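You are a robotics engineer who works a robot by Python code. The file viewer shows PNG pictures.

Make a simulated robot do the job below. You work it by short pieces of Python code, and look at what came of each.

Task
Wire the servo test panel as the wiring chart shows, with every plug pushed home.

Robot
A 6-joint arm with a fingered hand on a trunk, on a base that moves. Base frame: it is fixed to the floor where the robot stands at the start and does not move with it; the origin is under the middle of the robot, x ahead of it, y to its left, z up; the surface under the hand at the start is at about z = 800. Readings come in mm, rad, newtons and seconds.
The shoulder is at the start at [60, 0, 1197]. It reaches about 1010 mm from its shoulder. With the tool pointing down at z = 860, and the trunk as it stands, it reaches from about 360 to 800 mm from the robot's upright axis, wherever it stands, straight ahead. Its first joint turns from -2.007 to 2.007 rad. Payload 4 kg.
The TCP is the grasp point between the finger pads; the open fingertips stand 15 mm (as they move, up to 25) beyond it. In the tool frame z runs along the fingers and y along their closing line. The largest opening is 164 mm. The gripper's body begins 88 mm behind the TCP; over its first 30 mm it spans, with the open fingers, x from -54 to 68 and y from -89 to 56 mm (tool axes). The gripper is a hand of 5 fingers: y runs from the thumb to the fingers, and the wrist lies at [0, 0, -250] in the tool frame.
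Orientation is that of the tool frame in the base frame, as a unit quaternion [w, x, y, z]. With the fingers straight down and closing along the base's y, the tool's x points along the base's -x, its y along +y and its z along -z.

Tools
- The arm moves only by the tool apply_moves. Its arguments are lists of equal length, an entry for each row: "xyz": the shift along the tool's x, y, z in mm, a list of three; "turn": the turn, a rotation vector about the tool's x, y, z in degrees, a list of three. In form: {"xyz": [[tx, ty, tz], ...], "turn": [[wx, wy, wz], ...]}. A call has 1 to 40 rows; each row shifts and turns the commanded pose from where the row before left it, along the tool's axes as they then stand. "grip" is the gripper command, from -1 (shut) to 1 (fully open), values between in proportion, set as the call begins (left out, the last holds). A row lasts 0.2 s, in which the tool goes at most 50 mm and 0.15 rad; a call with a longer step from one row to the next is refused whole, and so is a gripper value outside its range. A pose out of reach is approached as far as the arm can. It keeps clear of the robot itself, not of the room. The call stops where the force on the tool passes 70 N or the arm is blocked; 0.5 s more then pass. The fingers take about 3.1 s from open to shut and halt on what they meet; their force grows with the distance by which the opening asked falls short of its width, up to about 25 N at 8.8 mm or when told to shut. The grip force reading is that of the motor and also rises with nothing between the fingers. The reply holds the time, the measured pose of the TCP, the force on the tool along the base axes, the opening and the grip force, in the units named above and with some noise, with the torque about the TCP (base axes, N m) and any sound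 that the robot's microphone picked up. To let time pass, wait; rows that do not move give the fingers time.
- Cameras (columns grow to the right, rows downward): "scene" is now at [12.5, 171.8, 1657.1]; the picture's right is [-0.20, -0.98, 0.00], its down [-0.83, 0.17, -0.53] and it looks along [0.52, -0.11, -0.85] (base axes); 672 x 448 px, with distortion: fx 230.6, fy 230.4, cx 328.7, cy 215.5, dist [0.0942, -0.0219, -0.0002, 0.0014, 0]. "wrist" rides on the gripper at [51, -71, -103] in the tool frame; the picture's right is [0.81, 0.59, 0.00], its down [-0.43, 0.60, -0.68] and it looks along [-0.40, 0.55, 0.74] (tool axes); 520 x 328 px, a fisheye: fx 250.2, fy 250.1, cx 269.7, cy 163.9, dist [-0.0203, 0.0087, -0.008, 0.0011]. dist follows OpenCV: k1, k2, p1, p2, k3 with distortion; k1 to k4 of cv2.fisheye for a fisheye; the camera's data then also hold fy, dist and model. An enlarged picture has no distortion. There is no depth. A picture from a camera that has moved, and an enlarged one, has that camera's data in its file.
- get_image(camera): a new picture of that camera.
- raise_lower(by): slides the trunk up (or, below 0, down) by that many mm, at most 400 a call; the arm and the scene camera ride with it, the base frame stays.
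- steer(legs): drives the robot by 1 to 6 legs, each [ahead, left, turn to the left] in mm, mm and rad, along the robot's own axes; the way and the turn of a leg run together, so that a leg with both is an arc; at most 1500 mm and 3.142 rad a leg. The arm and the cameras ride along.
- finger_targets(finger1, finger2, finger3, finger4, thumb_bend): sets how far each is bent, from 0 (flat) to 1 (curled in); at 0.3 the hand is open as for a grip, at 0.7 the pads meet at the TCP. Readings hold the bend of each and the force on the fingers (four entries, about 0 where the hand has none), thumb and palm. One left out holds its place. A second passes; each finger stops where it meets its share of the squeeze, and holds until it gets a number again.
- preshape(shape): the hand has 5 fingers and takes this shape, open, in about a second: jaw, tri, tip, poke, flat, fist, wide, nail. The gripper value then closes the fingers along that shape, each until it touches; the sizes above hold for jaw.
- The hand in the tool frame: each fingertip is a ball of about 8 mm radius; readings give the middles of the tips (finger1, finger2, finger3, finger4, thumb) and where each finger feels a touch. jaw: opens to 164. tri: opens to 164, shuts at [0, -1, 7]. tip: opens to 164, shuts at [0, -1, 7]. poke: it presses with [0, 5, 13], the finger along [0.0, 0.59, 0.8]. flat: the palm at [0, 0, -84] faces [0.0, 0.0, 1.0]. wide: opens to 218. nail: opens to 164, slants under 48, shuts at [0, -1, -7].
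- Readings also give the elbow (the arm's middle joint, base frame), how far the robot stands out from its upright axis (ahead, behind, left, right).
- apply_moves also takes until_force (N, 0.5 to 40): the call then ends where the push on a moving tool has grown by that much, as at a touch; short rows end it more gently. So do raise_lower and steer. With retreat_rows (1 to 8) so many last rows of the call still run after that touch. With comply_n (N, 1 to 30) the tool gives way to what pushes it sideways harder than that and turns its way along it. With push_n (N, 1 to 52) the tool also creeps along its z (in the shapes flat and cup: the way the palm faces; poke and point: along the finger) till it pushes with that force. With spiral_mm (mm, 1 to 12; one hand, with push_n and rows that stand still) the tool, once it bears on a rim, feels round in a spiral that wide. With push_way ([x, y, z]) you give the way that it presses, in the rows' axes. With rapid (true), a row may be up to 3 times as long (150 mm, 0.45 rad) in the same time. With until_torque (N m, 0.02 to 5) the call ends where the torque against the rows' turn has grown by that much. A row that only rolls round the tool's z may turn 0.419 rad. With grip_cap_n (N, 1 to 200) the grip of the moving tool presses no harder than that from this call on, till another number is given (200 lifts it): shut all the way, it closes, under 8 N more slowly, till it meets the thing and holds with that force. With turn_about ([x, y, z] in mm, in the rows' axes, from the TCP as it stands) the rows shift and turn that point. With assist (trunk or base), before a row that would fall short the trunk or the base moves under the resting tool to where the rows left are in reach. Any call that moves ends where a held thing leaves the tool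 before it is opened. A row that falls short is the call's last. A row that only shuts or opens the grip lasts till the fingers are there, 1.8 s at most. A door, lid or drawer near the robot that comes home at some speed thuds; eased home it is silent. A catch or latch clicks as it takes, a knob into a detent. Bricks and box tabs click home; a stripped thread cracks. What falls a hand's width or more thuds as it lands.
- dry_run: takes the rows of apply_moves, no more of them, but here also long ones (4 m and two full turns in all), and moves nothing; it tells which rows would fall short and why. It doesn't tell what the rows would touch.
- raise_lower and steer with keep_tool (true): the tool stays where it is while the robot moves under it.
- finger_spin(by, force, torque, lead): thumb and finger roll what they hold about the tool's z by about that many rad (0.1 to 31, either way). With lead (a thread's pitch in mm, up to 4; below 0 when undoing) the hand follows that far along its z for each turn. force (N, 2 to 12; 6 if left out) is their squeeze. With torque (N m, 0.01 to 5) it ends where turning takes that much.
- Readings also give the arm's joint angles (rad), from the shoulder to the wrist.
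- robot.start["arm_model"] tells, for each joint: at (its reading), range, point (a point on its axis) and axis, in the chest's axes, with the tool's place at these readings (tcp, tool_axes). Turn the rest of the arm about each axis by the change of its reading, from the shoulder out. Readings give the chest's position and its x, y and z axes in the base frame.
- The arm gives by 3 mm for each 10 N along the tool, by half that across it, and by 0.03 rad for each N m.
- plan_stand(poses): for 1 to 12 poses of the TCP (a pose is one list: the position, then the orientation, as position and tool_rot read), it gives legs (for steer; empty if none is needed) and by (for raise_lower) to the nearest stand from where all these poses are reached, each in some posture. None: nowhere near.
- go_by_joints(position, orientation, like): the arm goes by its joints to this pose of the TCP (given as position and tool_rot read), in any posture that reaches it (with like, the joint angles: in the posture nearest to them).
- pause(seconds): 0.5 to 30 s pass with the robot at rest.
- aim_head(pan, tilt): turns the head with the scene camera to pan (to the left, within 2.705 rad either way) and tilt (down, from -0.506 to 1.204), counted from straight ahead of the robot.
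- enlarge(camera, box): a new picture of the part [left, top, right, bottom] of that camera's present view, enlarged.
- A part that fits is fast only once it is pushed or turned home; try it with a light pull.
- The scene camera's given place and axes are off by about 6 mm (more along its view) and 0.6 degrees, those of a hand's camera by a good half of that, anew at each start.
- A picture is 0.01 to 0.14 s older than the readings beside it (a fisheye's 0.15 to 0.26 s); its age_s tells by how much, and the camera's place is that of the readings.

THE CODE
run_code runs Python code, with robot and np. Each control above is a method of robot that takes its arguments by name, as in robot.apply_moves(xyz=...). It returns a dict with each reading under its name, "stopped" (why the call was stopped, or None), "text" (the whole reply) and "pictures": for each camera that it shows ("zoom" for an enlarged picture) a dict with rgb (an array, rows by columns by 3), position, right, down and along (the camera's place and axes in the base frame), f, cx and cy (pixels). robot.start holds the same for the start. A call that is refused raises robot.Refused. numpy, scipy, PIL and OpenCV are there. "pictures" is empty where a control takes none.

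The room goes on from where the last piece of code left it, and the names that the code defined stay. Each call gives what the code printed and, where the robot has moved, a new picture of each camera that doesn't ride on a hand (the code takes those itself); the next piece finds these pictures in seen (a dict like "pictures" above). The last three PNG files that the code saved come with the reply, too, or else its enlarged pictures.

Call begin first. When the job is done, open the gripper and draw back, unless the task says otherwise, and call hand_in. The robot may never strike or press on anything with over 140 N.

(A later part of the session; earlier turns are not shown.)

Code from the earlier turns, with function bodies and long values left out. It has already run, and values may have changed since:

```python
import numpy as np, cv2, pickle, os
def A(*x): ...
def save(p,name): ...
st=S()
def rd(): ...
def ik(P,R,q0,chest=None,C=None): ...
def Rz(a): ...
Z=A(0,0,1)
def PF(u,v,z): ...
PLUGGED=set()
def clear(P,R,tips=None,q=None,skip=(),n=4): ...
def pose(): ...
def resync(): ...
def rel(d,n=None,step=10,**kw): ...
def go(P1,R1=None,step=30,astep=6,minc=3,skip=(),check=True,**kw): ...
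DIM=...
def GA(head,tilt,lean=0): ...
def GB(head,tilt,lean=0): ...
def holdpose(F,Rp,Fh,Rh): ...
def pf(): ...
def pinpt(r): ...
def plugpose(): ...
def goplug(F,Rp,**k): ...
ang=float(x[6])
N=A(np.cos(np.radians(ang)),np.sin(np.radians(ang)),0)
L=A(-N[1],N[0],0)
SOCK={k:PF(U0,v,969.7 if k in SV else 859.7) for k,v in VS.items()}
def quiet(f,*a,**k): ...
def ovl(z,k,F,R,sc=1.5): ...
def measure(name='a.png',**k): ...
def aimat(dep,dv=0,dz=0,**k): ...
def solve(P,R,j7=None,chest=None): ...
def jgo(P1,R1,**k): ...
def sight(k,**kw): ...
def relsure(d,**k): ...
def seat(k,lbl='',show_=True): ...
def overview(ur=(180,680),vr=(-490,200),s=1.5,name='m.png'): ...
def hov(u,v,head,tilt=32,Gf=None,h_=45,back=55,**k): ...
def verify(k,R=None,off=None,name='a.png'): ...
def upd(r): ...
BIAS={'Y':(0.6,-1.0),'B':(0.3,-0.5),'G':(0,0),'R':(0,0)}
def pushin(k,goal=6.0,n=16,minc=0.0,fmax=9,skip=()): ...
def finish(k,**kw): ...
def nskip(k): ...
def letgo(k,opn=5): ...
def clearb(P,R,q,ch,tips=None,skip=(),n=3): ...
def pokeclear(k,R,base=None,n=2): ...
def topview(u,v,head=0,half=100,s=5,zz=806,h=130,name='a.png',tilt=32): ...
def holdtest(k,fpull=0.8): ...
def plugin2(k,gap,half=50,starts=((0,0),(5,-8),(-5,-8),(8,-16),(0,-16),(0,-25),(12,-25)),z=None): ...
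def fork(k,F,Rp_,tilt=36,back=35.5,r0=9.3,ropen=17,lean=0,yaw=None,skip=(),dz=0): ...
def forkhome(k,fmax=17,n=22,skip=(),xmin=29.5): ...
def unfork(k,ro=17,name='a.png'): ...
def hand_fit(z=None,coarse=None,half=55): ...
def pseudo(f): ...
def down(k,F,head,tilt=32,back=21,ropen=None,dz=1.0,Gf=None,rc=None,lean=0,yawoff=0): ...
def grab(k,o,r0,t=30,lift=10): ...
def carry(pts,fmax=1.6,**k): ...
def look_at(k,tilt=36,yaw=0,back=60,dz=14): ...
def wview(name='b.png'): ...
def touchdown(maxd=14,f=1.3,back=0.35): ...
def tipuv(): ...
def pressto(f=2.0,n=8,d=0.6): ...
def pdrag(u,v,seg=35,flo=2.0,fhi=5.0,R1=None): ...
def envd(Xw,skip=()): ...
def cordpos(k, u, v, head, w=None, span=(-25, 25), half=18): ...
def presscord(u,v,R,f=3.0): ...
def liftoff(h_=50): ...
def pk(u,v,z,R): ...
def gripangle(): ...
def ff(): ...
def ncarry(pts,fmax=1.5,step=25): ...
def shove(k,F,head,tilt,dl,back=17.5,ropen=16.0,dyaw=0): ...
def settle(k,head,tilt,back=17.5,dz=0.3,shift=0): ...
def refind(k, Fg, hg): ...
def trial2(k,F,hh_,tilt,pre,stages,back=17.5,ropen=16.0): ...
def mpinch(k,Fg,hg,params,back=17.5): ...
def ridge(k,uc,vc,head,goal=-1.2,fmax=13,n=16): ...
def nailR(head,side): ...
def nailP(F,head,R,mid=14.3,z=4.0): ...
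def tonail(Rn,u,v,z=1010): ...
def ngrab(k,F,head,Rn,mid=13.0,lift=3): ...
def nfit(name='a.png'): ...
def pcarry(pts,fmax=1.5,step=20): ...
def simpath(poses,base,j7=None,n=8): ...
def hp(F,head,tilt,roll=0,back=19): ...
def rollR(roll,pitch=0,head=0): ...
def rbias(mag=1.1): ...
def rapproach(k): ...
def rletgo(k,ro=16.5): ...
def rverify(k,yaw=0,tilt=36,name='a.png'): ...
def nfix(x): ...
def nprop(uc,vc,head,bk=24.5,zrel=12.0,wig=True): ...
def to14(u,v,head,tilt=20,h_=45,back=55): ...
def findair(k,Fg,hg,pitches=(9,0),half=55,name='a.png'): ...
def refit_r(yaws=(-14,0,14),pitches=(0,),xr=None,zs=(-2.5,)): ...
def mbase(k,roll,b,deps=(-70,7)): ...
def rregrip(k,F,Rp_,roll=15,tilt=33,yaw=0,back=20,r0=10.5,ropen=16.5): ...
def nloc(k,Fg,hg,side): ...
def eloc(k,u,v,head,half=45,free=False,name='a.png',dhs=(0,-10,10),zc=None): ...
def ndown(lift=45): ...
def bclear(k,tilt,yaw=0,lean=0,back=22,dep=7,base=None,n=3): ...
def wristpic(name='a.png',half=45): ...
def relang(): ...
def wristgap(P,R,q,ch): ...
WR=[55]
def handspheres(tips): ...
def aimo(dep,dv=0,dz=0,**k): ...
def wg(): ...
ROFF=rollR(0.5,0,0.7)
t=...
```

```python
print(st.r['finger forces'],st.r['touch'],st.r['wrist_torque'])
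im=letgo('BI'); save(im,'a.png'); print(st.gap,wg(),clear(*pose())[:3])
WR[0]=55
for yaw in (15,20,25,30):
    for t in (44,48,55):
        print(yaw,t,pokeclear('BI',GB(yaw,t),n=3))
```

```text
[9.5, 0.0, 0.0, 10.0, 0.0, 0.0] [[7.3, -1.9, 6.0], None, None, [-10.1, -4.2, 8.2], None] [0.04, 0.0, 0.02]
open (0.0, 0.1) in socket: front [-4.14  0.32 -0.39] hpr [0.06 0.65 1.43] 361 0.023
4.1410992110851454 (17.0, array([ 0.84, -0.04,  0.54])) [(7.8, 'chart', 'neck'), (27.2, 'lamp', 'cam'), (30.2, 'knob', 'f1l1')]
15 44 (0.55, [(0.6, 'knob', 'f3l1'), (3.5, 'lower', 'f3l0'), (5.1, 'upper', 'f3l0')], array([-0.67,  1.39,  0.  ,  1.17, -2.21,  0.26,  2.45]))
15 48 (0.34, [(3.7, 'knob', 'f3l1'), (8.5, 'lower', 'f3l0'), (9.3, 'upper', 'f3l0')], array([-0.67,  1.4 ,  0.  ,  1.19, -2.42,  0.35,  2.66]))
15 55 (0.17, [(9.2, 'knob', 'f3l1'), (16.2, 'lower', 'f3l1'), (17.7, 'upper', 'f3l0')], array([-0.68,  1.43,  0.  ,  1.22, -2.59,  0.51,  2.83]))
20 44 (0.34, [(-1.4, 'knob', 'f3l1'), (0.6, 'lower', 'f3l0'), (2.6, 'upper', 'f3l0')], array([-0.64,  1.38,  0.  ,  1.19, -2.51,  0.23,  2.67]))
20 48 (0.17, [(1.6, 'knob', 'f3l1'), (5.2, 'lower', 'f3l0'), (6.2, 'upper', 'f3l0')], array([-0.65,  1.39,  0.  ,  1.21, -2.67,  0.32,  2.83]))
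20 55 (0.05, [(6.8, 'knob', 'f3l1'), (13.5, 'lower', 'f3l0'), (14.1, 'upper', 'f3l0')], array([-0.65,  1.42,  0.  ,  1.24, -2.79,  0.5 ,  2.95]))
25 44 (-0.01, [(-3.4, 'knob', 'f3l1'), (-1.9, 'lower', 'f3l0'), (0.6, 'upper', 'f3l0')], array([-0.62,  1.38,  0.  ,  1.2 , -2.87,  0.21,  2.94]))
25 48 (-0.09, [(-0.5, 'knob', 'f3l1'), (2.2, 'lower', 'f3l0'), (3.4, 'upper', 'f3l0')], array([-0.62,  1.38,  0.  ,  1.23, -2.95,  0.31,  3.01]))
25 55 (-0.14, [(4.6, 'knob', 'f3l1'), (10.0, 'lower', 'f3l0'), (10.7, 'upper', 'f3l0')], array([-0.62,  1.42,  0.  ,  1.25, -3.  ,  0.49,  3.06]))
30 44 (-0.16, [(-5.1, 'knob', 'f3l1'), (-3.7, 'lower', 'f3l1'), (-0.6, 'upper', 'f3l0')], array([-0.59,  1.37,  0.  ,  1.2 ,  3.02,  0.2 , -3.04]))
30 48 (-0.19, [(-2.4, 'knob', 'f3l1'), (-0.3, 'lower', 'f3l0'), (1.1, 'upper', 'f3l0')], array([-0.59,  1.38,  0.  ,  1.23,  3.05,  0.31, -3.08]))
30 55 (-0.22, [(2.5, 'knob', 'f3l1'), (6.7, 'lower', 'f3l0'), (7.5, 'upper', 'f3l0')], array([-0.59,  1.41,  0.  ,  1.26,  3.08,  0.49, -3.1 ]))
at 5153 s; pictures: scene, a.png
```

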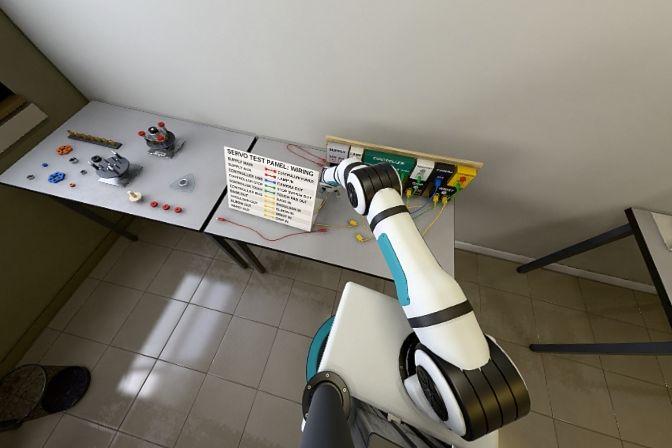

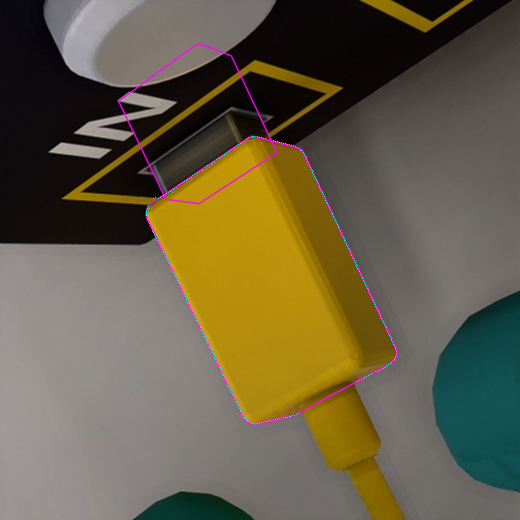

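```python
for lean in (8,12,16):
    for yaw,t in ((0,50),(0,56),(5,52)):
        print(lean,yaw,t,pokeclear('BI',GB(yaw,t,lean),n=5)[:2])
print(pseudo(fork)); print(pseudo(forkhome)); print(pseudo(unfork)); print(pseudo(plugin2)); print(pseudo(verify)); print(pseudo(look_at))
```

```text
8 0 50 (0.3, [(8.3, 'chart', 'wrist'), (12.5, 'knob', 'f3l1'), (19.4, 'lower', 'f3l1'), (21.3, 'upper', 'f2l0'), (50.2, 'table', 'f4l1')])
8 0 56 (0.19, [(8.6, 'chart', 'wrist'), (17.4, 'knob', 'f3l1'), (24.2, 'lower', 'f2l1'), (29.4, 'upper', 'f2l0'), (47.2, 'table', 'f4l1')])
8 5 52 (0.13, [(11.1, 'knob', 'f3l1'), (18.0, 'lower', 'f3l1'), (22.1, 'chart', 'wrist'), (22.9, 'upper', 'f3l0'), (49.2, 'table', 'f4l1')])
12 0 50 (0.11, [(13.1, 'knob', 'f3l1'), (17.3, 'chart', 'wrist'), (19.4, 'lower', 'f2l1'), (21.2, 'upper', 'f2l0'), (47.1, 'table', 'f4l1')])
12 0 56 (0.04, [(16.0, 'chart', 'wrist'), (17.8, 'knob', 'f3l1'), (24.2, 'lower', 'f2l1'), (29.2, 'upper', 'f2l0'), (43.0, 'table', 'f4l0')])
12 5 52 (-0.04, [(11.4, 'knob', 'f3l1'), (17.8, 'lower', 'f3l1'), (24.5, 'upper', 'f3l0'), (31.0, 'chart', 'wrist'), (46.1, 'table', 'f4l1')])
16 0 50 (-0.08, [(13.9, 'knob', 'f3l1'), (19.4, 'lower', 'f2l1'), (21.2, 'upper', 'f2l0'), (26.6, 'chart', 'wrist'), (43.2, 'table', 'f4l0')])
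16 0 56 (-0.11, [(18.5, 'knob', 'f3l1'), (23.7, 'chart', 'wrist'), (24.2, 'lower', 'f2l1'), (29.2, 'upper', 'f2l0'), (38.0, 'table', 'f4l0')])
16 5 52 (-0.07, [(12.0, 'knob', 'f3l1'), (17.5, 'lower', 'f3l1'), (25.7, 'upper', 'f2l0'), (40.2, 'chart', 'wrist'), (41.5, 'table', 'f4l0')])
  KIND k [] =>kind hpr Rp_ ()1 =>e, F Rp_ None None sli2 0 tup2 [] back * - Z dz * + =>G GA yaw JNN e 0 [] 0.5 * J yaw tilt, lean ()3 =>R, G R pinpt 10.5 ()1 @ - =>P
  abs fstate 1 ()1 0 [] fstate 4 ()1 0 [] + 2 / ropen - ()1 3 bool(>) JF setp ropen ()1
  pose ()0 0 [] =>P0
  np .linalg .norm|self P0 P - ()1 12 bool(>) JF go P N 4 * - Z max 0 min 12 P0 P - 2 [] ()2 ()2 * + R 6 4 skip 0 ('step', 'astep', 'skip', 'minc') ()6
  go P, R 3 0 skip ('step', 'minc', 'skip') ()5 setp r0 ()1 rd ()0 fs (1, 4) ()1
  pose ()0 unpack_s =>P, R kind st =>k R .T Rp_ @ st =>Rh R .T F, P - @ st =>Fh
  seat k 'fork' ()2 ret 
  seat k False ('show_',) ()2 unpack_s =>gap, t =>e False st =>snd 'steps' =>out lis0 =>log
  range n ()1 get_iter for_iter =>i end_for
  st .rel 0 [] DIM st .k [] 'Lm' [] + 0.5 max t 0 [] 0 ()2 * - =>lev toPF st .r 'mean force' [] ()1 =>f max abs e 0 [] ()1 abs e 1 [] ()1 ()2 3.5 > =>big
  L np .clip|self np .radians|self e 0 [] ()1 lev * 0.6 * f 1 [] 0.12 * + -2 2 ()3 * Z np .clip|self np .radians|self e 1 [] ()1 neg lev * 0.6 * f 2 [] 0.08 * + -2 2 ()3 * + =>corr
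  big to_bool JF np .clip|self 2.5 f 0 [] + 0.45 * -0.5 1.0 ()3 J f 0 [] -7 bool(>) JF 1.2 J 0.9 =>adv
  quiet rel N adv * corr + 2 0 ('n', 'filt') ()4 rd ()0 seat k False ('show_',) ()2 unpack_s =>gap, t =>e clear meas ()0 'skip' skip map1 ()1 0 [] =>c toPF st .r 'mean force' [] ()1 =>f
  log .append|self 'gap ' gap '.1f' format_w ' hpr' np .round|self e 1 ()2 format_s ' rel' np .round|self st .rel 1 ()2 format_s ' F' np .round|self f 1 ()2 format_s ' ' pf ()0 format_s ' ' c 0 [] 3 bool(<) JF c J '' format_s str12 ()1
  st .snd to_bool JF 'snap' =>out J
  st .inf 'n' [] 50 bool(<) JF 'blind' =>out J
  st .rel 0 [] xmin bool(<) JT abs st .rel 2 [] ()1 5.5 bool(>) JF 'slip' =>out J
  c 0 [] 1.0 bool(<) JF 'near ' c 1 [] + =>out J
  f 0 [] fmax neg bool(<) JT abs f 1 [] ()1 5 bool(>) JT abs f 2 [] ()1 5 bool(>) JF 'force' =>out J
  max abs e 0 [] ()1 abs e 1 [] ()1 ()2 24 bool(>) JF 'tilt' =>out J
  J
  J
  out 'snap' bool(==) JF
  range 3 ()1 get_iter for_iter =>j end_for
  f 0 [] -8 bool(<) JF gap 0.6 bool(<) JF J
  quiet rel N 1.0 * 2 0 ('n', 'filt') ()4 rd ()0 seat k False ('show_',) ()2 unpack_s =>gap, t =>e toPF st .r 'mean force' [] ()1 =>f, log .append|self '+ gap ' gap '.1f' format_w ' hpr' np .round|self e 1 ()2 format_s ' F' np .round|self f 1 ()2 format_s str6 ()1 J
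  print '\n' .join|self out 'snap' bool(!=) JF log J log None 2 binary_s '..' lis1 + log -3 None binary_s + ()1 ()1 print out len log ()1 ()2 out ret 
  toPF st .r 'mean force' [] ()1 =>f relsure N max f 0 [] 0.4 * 0.5 - -7 ()2 * 2 ('step',) ()2 setp ro ()1 relsure N neg 12 * Z 10 * + 4 ('step',) ()2 rd ()0 resync ()0 quiet sight k ()2
  plugin2 k 0.0 ((0, -1), (0, -6), (4, -3), (-4, -3)) ('starts',) ()3 unpack_s =>F, Rp_ =>im, n save im, name ()2 F st .T - neg N @ ret 
  KIND k [] =>kind DIM kind [] 'Lm' [] =>Lm st .T N Lm, gap - * 0.5 * + L 0.4 * + Z 0.6 * - =>piv, z copy to_bool JT wz st .T N gap 12 + * - half ()2 =>z lis0 =>out
  starts get_iter for_iter unpack_s =>h_, p_ end_for
  Rz ang h_ + ()1 Ry p_ ()1 @ =>R0, piv R0 None None sli2 0 tup2 [] gap, Lm gap - 0.5 * + * - =>F0
  edgefit z, kind F0, R0 (3, 0.7, 0.7, 2, 8, 8) (20, 12, 7, 4, 3) ('prior', 'it') ()6 unpack_s =>F, Rp_ =>inf np .linalg .norm|self F, F0 - ()1 5 < copy to_bool JF inf 'rms' [] 0.06 < =>ok
  out .append|self inf 'n' [] ok * len out ()1 F, Rp_ inf, z 'pts' [] tup6 ()1
  ok to_bool JT J inf 'n' [] 230 bool(>) JT J inf 'rms' [] 0.035 bool(<) JT J J
  max out <fn> ('key',) ()2 unpack_s =>n =>_ =>F, Rp_ =>inf, z 'pts' => print 'in socket: front' toPF F st .T - ()1 'hpr' hpr Rp_ ()1 n inf 'rms' [] ()6
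  F, Rp_ ovl z, kind F, Rp_ 1.0 ()5 n tup4 ret 
  R JNN GA 0 32 ()2 J R =>R SOCK k [] N 75 * - Z 25 * + R pinpt 15 ()1 @ - off JNN 0 J off + =>P
  jgo P, R ()2 rd ()0 None st =>sk sight k ()1 plugin k KIND k [] DIM KIND k [] [] 'Lm' [] ()3 unpack_s =>F1, R1 =>im
  name to_bool JF save im, name ()2
  F1 st .T - neg N @ ret 
  GA yaw, tilt ()2 =>R go SOCK k [] N back * - Z dz * + R pinpt 15 ()1 @ - R ()2 rd ()0 resync ()0
  None st =>sk quiet sight k ()2
  plugin2 k 0.0 ((0, -1), (0, -6), (4, -3), (-4, -3)) ('starts',) ()3 unpack_s =>F_, R_ =>im, n
  F_, R_ im tup3 ret
at 5153 s; pictures: none, as the robot has not moved
```

```python
WR[0]=44
F_,Rp_,im,n_=plugin2('BI',st.gap)
ch=A(st.r['chest position']); q0=A(st.r['joint angles'])
for lean,yaw in ((6,2),(7,0),(5,4)):
    R=GA(yaw,35,lean); out=[]
    for adv in (-4,0,5,10):
        P=F_-N*(35.5-adv)-R@pinpt(10.5); q,e,m=ik(P,R,q0)
        out.append((wristgap(P,R,q,ch)[0],round(m,2),round(q[5],2)))
    print(lean,yaw,out,clear(P,R,None,q,skip=('plugBI',))[:3])
```

```text
in socket: front [-4.07  0.39 -0.52] hpr [0.07 0.67 1.37] 363 0.022
6 2 [(15.0, 1.06, np.float64(0.24)), (14.7, 1.04, np.float64(0.24)), (15.3, 1.02, np.float64(0.24)), (15.7, 0.99, np.float64(0.25))] [(9.9, 'chart', 'wrist'), (13.4, 'knob', 'f5l0'), (14.7, 'lamp', 'cam')]
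7 0 [(13.7, 1.06, np.float64(0.25)), (13.1, 1.04, np.float64(0.25)), (13.4, 1.02, np.float64(0.25)), (14.7, 0.99, np.float64(0.25))] [(8.5, 'chart', 'wrist'), (13.4, 'knob', 'f5l0'), (16.0, 'lamp', 'cam')]
5 4 [(16.4, 1.06, np.float64(0.23)), (16.4, 1.04, np.float64(0.23)), (17.2, 1.02, np.float64(0.24)), (16.8, 0.99, np.float64(0.24))] [(11.3, 'chart', 'wrist'), (13.5, 'knob', 'f5l0'), (13.9, 'lamp', 'cam')]
at 5153 s; pictures: 10939_zoom.png
```

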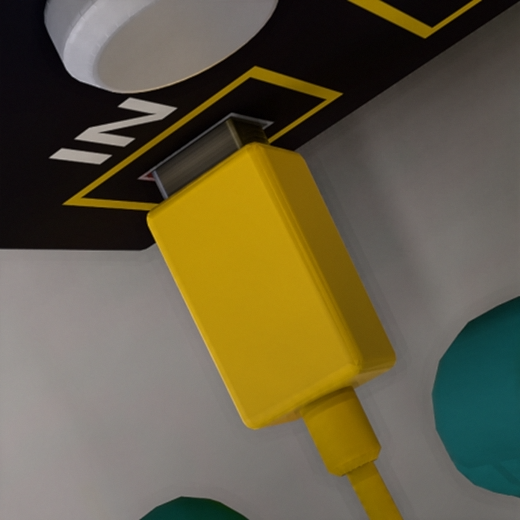

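```python
fork('BI',F_,Rp_,tilt=35,lean=6,yaw=2,skip=('plugBI',))
out=forkhome('BI',skip=('plugBI',))
print(wg())
save(ovl(st.z,st.k,*plugpose()),'a.png')
```

```text
f1[12.66  0.85  7.5 ] F=7.3 t=[9.9, -6.9, 11.0] f4[7.87 0.6  6.6 ] F=3.6 t=[-5.1, -7.3, 13.6] ft [-3.3, 0.8, 0.2]
fork gap 4.4 tip [7.92 0.69 0.32] hpr [ 2.74 -0.42 -0.09] pinch [36.62  0.09  0.54] F [-2.76  0.69  0.48] (7.3, 3.6) face q33 1.5 -0.5
gap 4.6 hpr[-4.7  1.6  0.2] rel[35.7  0.8  2. ] F[-4.9 -2.4  0.2] (7.2, 2.4) 
gap 4.7 hpr[ 5.5  1.  -0.7] rel[35.2 -0.7  2.6] F[-4.2  0.8 -0. ] (5.7, 3.9) 
..
gap 1.8 hpr[ 2.  -0.3 -0.8] rel[35.9 -0.6  4.1] F[-6.9 -0.5  0.1] (7.3, 1.1) 
gap 1.7 hpr[ 2.3 -1.6  0.4] rel[35.9 -0.6  3.8] F[-8.4 -1.  -0.4] (7.8, 1.6) 
+ gap 0.5 hpr[ 3.2 -1.1 -0.8] F[-8.1 -0.9 -0.3]
snap 13
(11.7, array([0.82, 0.03, 0.58]))
at 5174 s; pictures: scene, a.png
```

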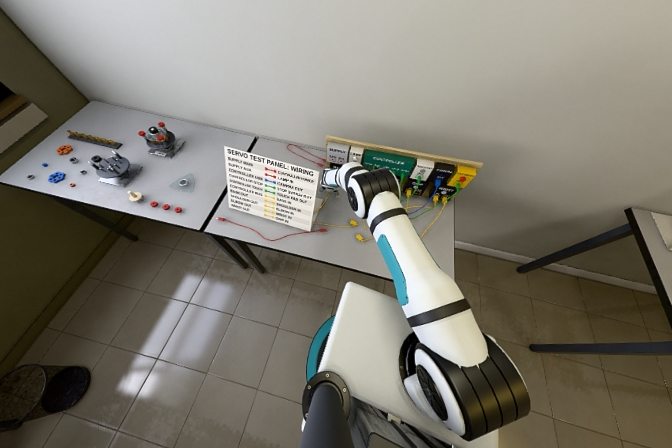

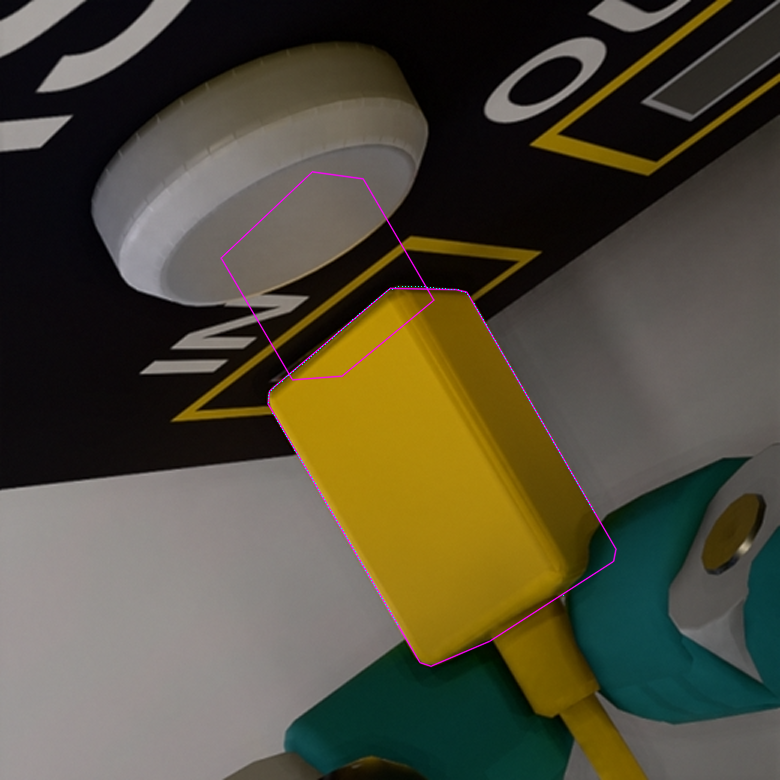

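```python
g=unfork('BI'); print(g,wg(),clear(*pose())[:2]); PLUGGED.add('BI')
rel(-L*50+Z*15,step=8); rd(); WR[0]=55
go(PF(480,20,980),GA(-10,32)); rd()
z=overview(ur=(170,660),vr=(-300,250),s=1.8)
```

```text
in socket: front [-0.34  0.65 -0.43] hpr [-0.13  0.03  0.57] 365 0.036
0.33802487722752117 (17.3, array([0.8 , 0.18, 0.58])) [(10.8, 'chart', 'neck'), (30.1, 'lamp', 'cam')]
at 5182 s; pictures: scene, a.png, m.png
```

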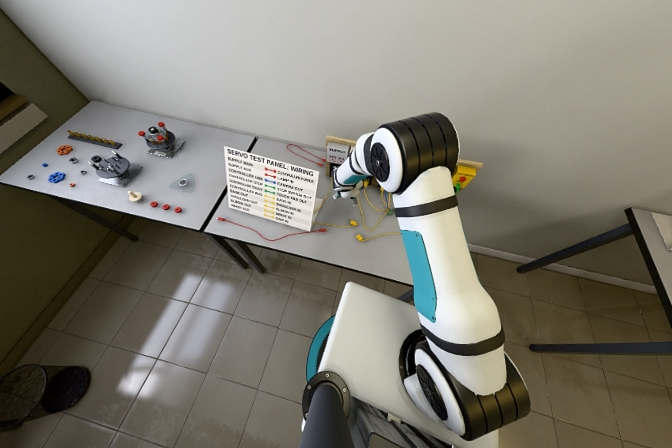

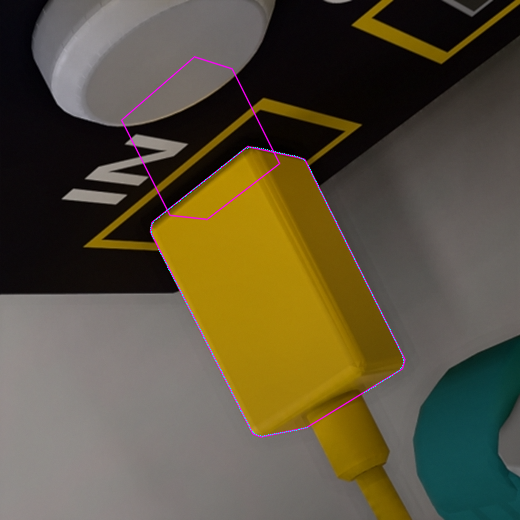

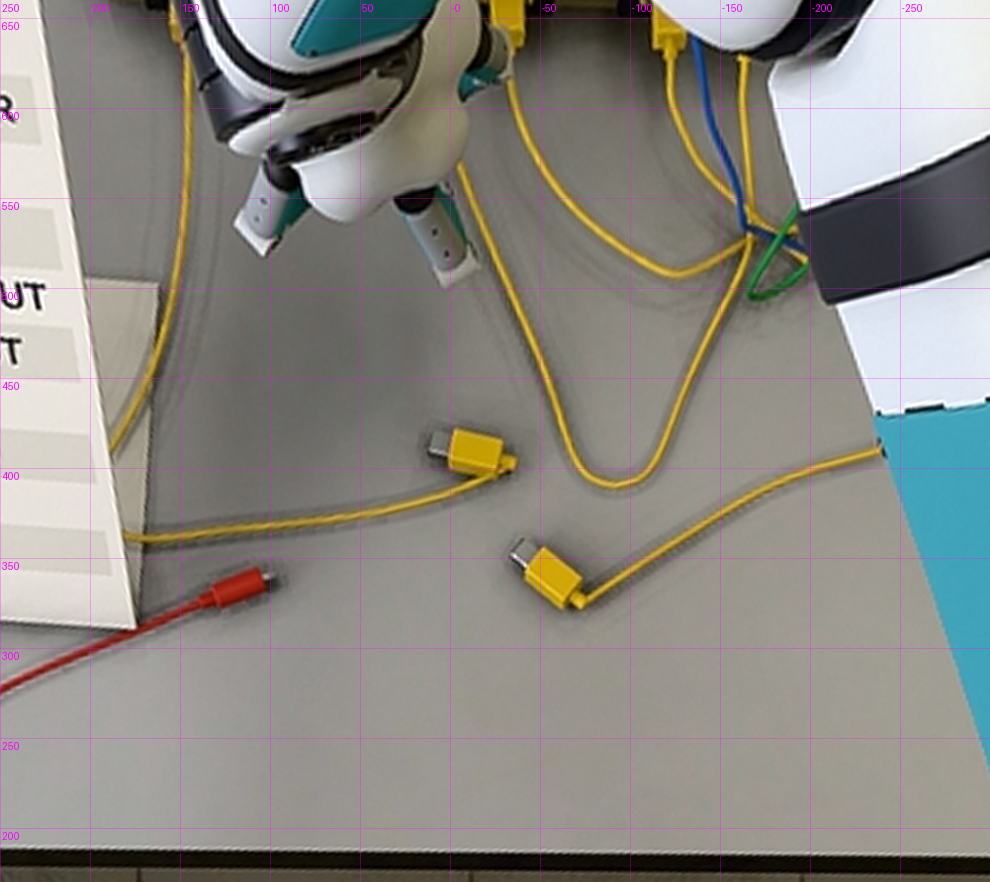

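```python
go(PF(400,-60,1020),GA(-30,25)); rd()
r=robot.steer(legs=[[0,380,0]],keep_tool=True); upd(r); rd(); resync(); print(r['stopped'],st.r['robot x, y, heading'],st.r['joint angles'])
jgo(PF(380,-70,980),GA(80,30)); rd()
z=topview(400,0,head=80,half=80,s=6,h=110,tilt=30)
print(st.r['joint angles'])
```

```text
None [-134.1, 125.7, 0.007] [0.269, 0.552, 0.0, 2.243, -2.468, 0.106, -0.525]
[0.592, 1.018, 0.0, 1.723, 0.658, 0.792, 0.497]
at 5203 s; pictures: scene, a.png
```

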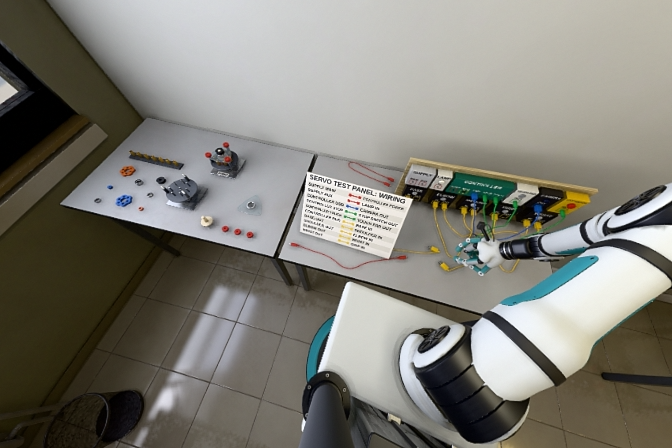

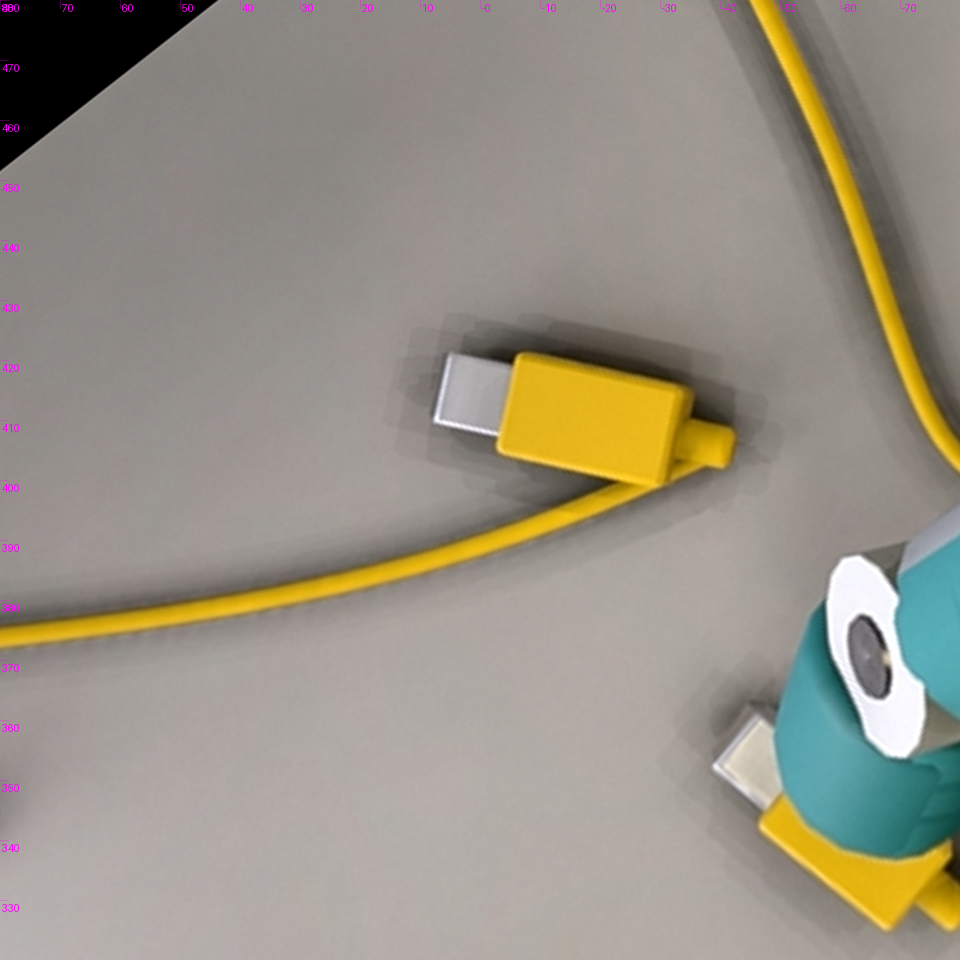

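```python
hov(350,-48,50,tilt=32)
F,hh_,Rq=eloc('Y',348,-50,50,free=True)
print(st.r['joint angles'])
```

```text
eloc [351.4 -52.5 805.2] [51.1  0.3  0.1] 223 0.012
[0.752, 1.087, 0.0, 1.901, 1.182, 0.599, 0.278]
at 5205 s; pictures: scene, a.png
```

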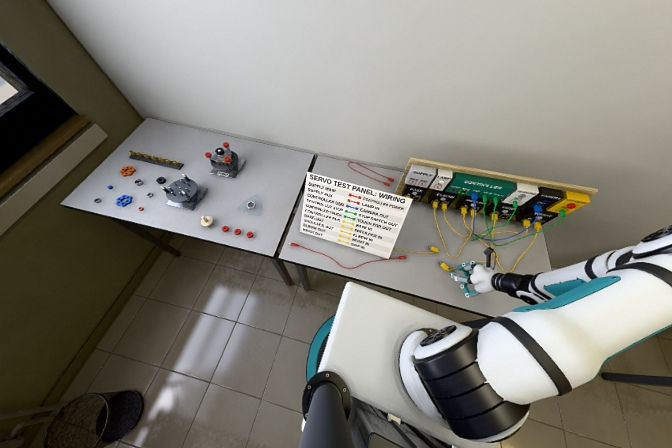

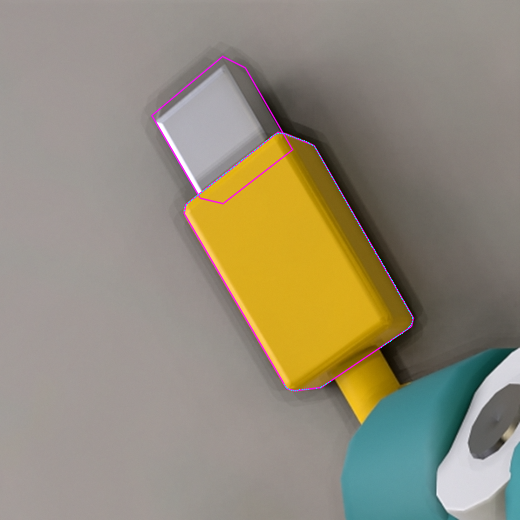

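```python
o=down('Y',F,hh_,tilt=32,back=22,yawoff=-2,dz=0.5)
rd(); print(st.r['mean force'],st.r['finger forces'])
if o: save(ovl(st.z0,'Y',o[0],o[1],1.0),'a.png')
```

```text
touch z [810.3 811.1] (0.1, 1.3) pre [22.66  0.44 -4.02] 255 0.025
[-0.22, -0.28, 0.37] [0.1, 0.0, 0.0, 0.0, 0.0, 0.0]
at 5213 s; pictures: scene, a.png
```

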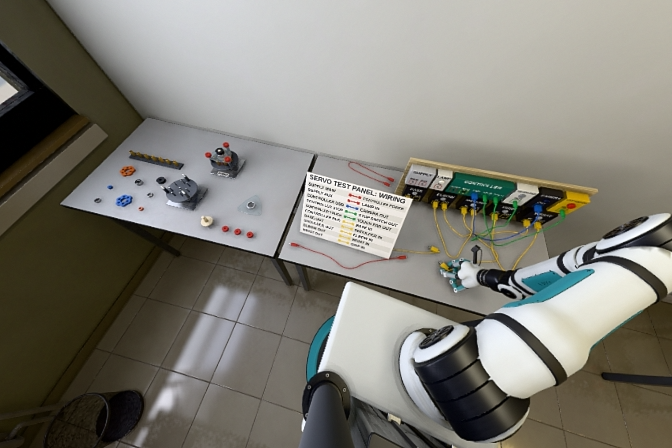

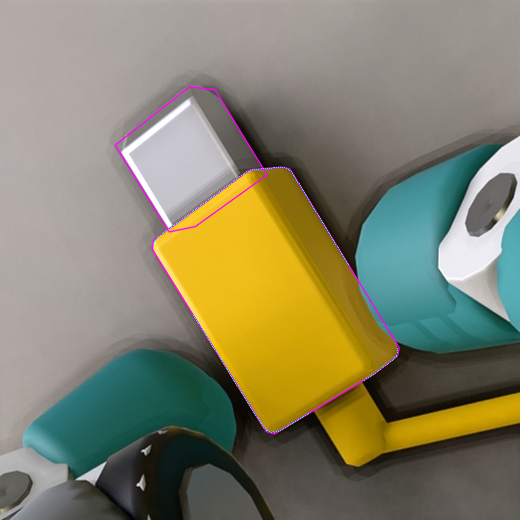

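```python
grab('Y',o,12.3,t=32,lift=12); relang()
ch=A(st.r['chest position'])
for b in (ch,A([-130,-100,1335.]),A([-130,0,1335.])):
    pts=[(350,-60,900,51),(350,-70,930,110),(350,-70,930,170),(350,-70,930,230),(350,-70,930,290)]
    q=A(st.r['joint angles']); out=[]
    way=[holdpose(PF(u,v,z_),Rz(ang+h_),st.Fh,st.Rh) for u,v,z_,h_ in pts]
    print(b,simpath(way,b))
```

```text
[8.8, 0.0, 0.0, 11.0] [16.1 42.2 20.6] [-15.8  43.5  18.9] [12.7, -4.2, 8.3] [-15.2, -3.9, 9.1] [-0.55, -0.02, 3.41]
[7.7, 0.0, 0.0, 10.5] [16.1 42.2 20.6] [-15.8  43.5  18.9] [14.0, -2.9, 8.3] [-13.6, -4.9, 8.7] [-1.43, 0.39, 4.46]
[7.4, 0.0, 0.0, 7.3] [16.1 42.2 20.6] [-15.8  43.5  18.9] [14.0, -2.9, 8.3] [-14.4, -2.7, 7.7] [0.28, -0.29, -0.26]
[7.3, 0.0, 0.1, 7.3] [16.1 42.2 20.6] [-15.8  43.5  18.9] [14.0, -2.9, 8.3] [-14.4, -2.7, 7.7] [0.05, 0.15, -0.3]
plug [350.73 -51.92 815.56] hpr [53.97  0.44 -1.51] from pinch [23.18  0.03 -4.11] n 146 0.014 F (7.3, 7.3)
wrist [ 457.3  136.4 1080.5] tilt 32.2 pinch line [-4.8 -1.4]
[-130.   121.  1334.2] ([(0.34, np.float64(0.16), np.float64(0.66)), (0.19, np.float64(0.06), np.float64(1.11)), (0.22, np.float64(0.08), np.float64(0.88)), (0.33, np.float64(0.22), np.float64(0.53))], array([ 0. ,  0.8,  0. ,  2.2, -1.8,  0.5, -0.1]))
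[-130. -100. 1335.] ([(0.36, np.float64(0.23), np.float64(0.55)), (0.26, np.float64(0.08), np.float64(0.89)), (0.25, np.float64(0.06), np.float64(1.04)), (0.42, np.float64(0.14), np.float64(0.63))], array([-0.5,  0.9,  0. ,  2.1, -1.1,  0.6, -0.3]))
[-130.    0. 1335.] ([(0.45, np.float64(0.22), np.float64(0.57)), (0.25, np.float64(0.07), np.float64(0.97)), (0.26, np.float64(0.07), np.float64(0.95)), (0.39, np.float64(0.19), np.float64(0.57))], array([-0.3,  0.8,  0. ,  2.2, -1.5,  0.6, -0.2]))
at 5217 s; pictures: scene, a.png
```

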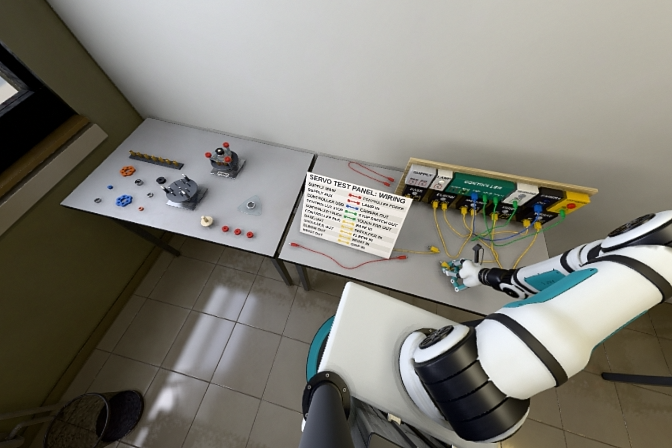

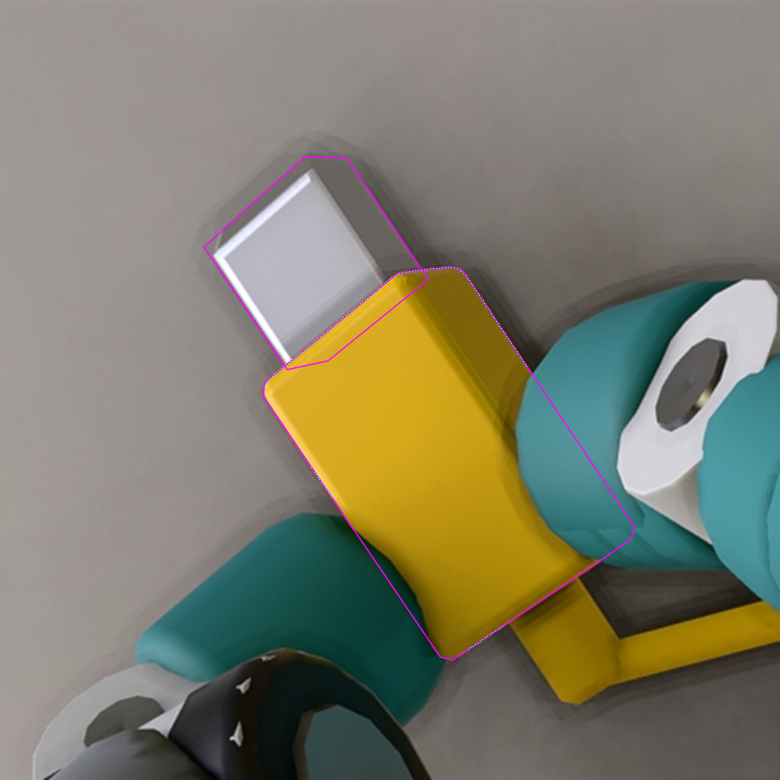

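```python
ok=carry([(355,-70,870,54,0),(365,-120,950,70,0)])
r=robot.steer(legs=[[0,-120,0]],keep_tool=True); upd(r); rd(); resync()
ok=ok and carry([(360,-120,950,120,0),(345,-130,950,170,0)])
w=wview()
```

```text
(355, -70, 870, 54, 0) F [ 0.3 -0.1 -0.1] (7.3, 7.2)
(365, -120, 950, 70, 0) F [ 0.4 -0.1 -0. ] (7.2, 7.2)
(360, -120, 950, 120, 0) F [0.  0.2 0.2] (7.2, 7.2)
(345, -130, 950, 170, 0) F [ 0.2 -0.  -0.2] (7.2, 7.2)
at 5233 s; pictures: scene, b.png
```

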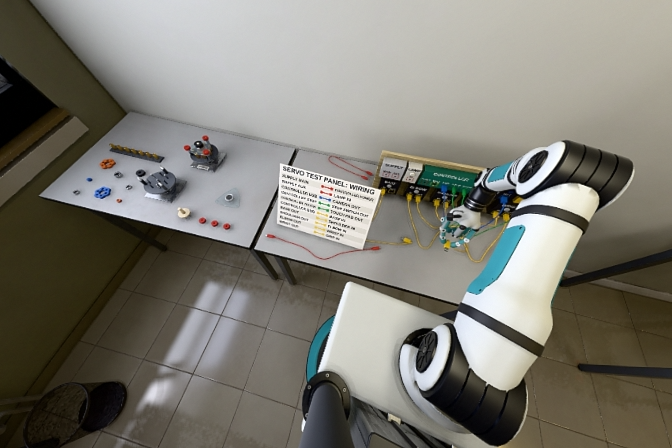

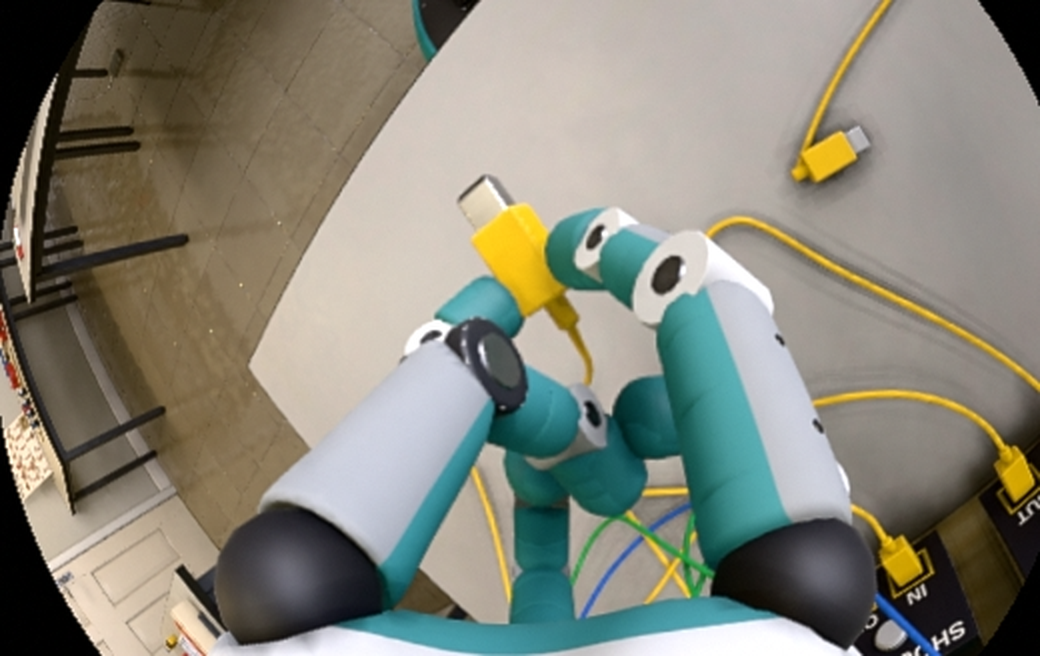

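```python
ok=carry([(350,-150,950,225,0),(375,-155,950,275,0)])
X_,Y_,H_=st.r['robot x, y, heading']
r=robot.steer(legs=[[-130-X_,-290-Y_,0]],keep_tool=True); upd(r); rd(); resync(); print(st.r['robot x, y, heading'],pf())
ok=ok and carry([(410,-110,945,-45,0),(440,-40,930,-20,0)])
measure(name=None); relang(); print(st.r['joint angles'])
w=wview()
for b in ([-130,-290,1335],[-130,-255,1335],[-130,-320,1300],[-130,-340,1100]):
    b=np.array(b,float); out=[]
    for dep in (-70,-40,-20,0,8,14):
        P,R=holdpose(SOCK['BO']+N*(dep-12.3),Rz(ang),st.Fh,st.Rh)
        m,q=solve(P,R,chest=b); g,ax=wristgap(P,R,q,b)
        out.append((dep,round(m,2),round(float(q[5]),2),g))
    print(b,out,clearb(P,R,q,b,None,n=4))
```

```text
(350, -150, 950, 225, 0) F [-0.1 -0.4 -0.4] (7.2, 7.2)
(375, -155, 950, 275, 0) F [ 0.1  0.3 -0.2] (7.1, 7.2)
[-132.8, -293.0, 0.003] (7.2, 7.2)
(410, -110, 945, -45, 0) F [0.3 0.1 0. ] (7.3, 7.2)
(440, -40, 930, -20, 0) F [ 0.1 -0.  -0.7] (7.2, 7.2)
plug [440.08 -39.81 929.47] hpr [-18.55   1.25  -0.28] from pinch [23.35 -0.09 -4.17] n 166 0.02 F (7.2, 7.2)
wrist [ 453.7  138.9 1078.4] tilt 33.2 pinch line [-6.3 -1.9]
[-0.757, 0.925, 0.0, 1.838, -1.419, 0.48, -0.71]
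[-130. -290. 1335.] [(-70, 1.01, 0.4, 46.3), (-40, 1.0, 0.41, 31.4), (-20, 0.98, 0.43, 28.4), (0, 0.88, 0.45, 22.7), (8, 0.83, 0.47, 18.0), (14, 0.79, 0.48, 14.5)] [(1.3, 'plugBI', 'f4l2'), (4.4, 'chart', 'wrist'), (5.5, 'lamp', 'cam'), (5.8, 'knob', 'f4l1')]
[-130. -255. 1335.] [(-70, 1.05, 0.36, 44.7), (-40, 1.05, 0.36, 27.9), (-20, 1.04, 0.37, 26.0), (0, 1.02, 0.39, 22.3), (8, 0.98, 0.39, 20.2), (14, 0.95, 0.4, 17.6)] [(1.3, 'plugBI', 'f4l2'), (4.4, 'chart', 'wrist'), (5.5, 'lamp', 'cam'), (5.8, 'knob', 'f4l1')]
[-130. -320. 1300.] [(-70, 0.96, 0.45, 47.5), (-40, 0.94, 0.47, 35.9), (-20, 0.92, 0.5, 30.0), (0, 0.82, 0.53, 20.5), (8, 0.77, 0.54, 15.0), (14, 0.73, 0.56, 11.7)] [(1.3, 'plugBI', 'f4l2'), (4.4, 'chart', 'wrist'), (5.5, 'lamp', 'cam'), (5.8, 'knob', 'f4l1')]
[-130. -340. 1100.] [(-70, 0.79, 0.62, 55.7), (-40, 0.76, 0.65, 41.1), (-20, 0.74, 0.67, 28.3), (0, 0.71, 0.7, 13.7), (8, 0.7, 0.72, 9.5), (14, 0.69, 0.73, 6.3)] [(1.3, 'plugBI', 'f4l2'), (4.4, 'chart', 'wrist'), (5.5, 'lamp', 'cam'), (5.8, 'knob', 'f4l1')]
at 5253 s; pictures: scene, b.png
```

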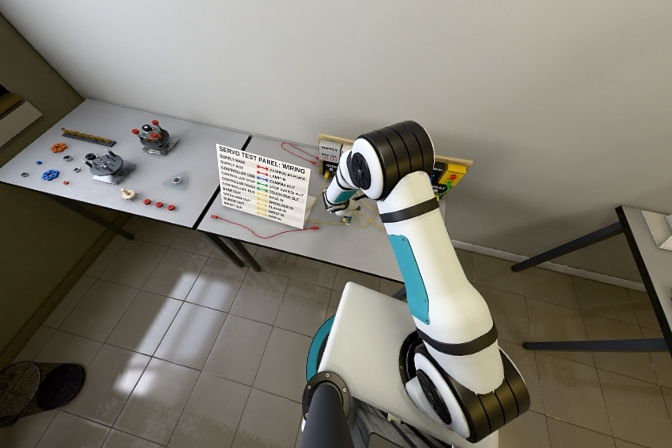

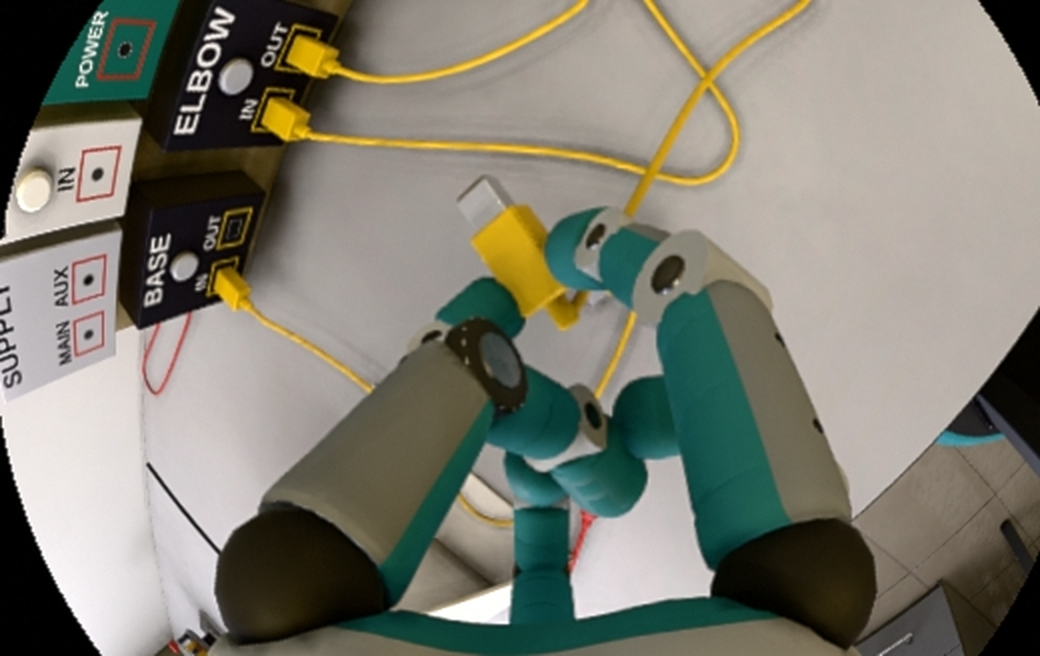

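```python
WR[0]=48
ok=carry([(480,10,905,-8,0),(515,55,880,0,0),(540,88,862,0,0)],fmax=1.2)
measure(); w=wview()
z=overview(ur=(300,660),vr=(-400,200),s=2)
```

```text
(480, 10, 905, -8, 0) F [0.2 0.1 0.4] (7.2, 7.2)
(515, 55, 880, 0, 0) F [ 0.4 -0.2 -0.1] (7.2, 7.2)
(540, 88, 862, 0, 0) F [ 0.4 -0.4 -0.6] (7.1, 7.2)
plug [539.79  87.94 862.38] hpr [0.25 0.19 0.06] from pinch [23.3  -0.19 -4.  ] n 167 0.019 F (7.1, 7.2)
at 5259 s; pictures: scene, a.png, b.png, m.png
```

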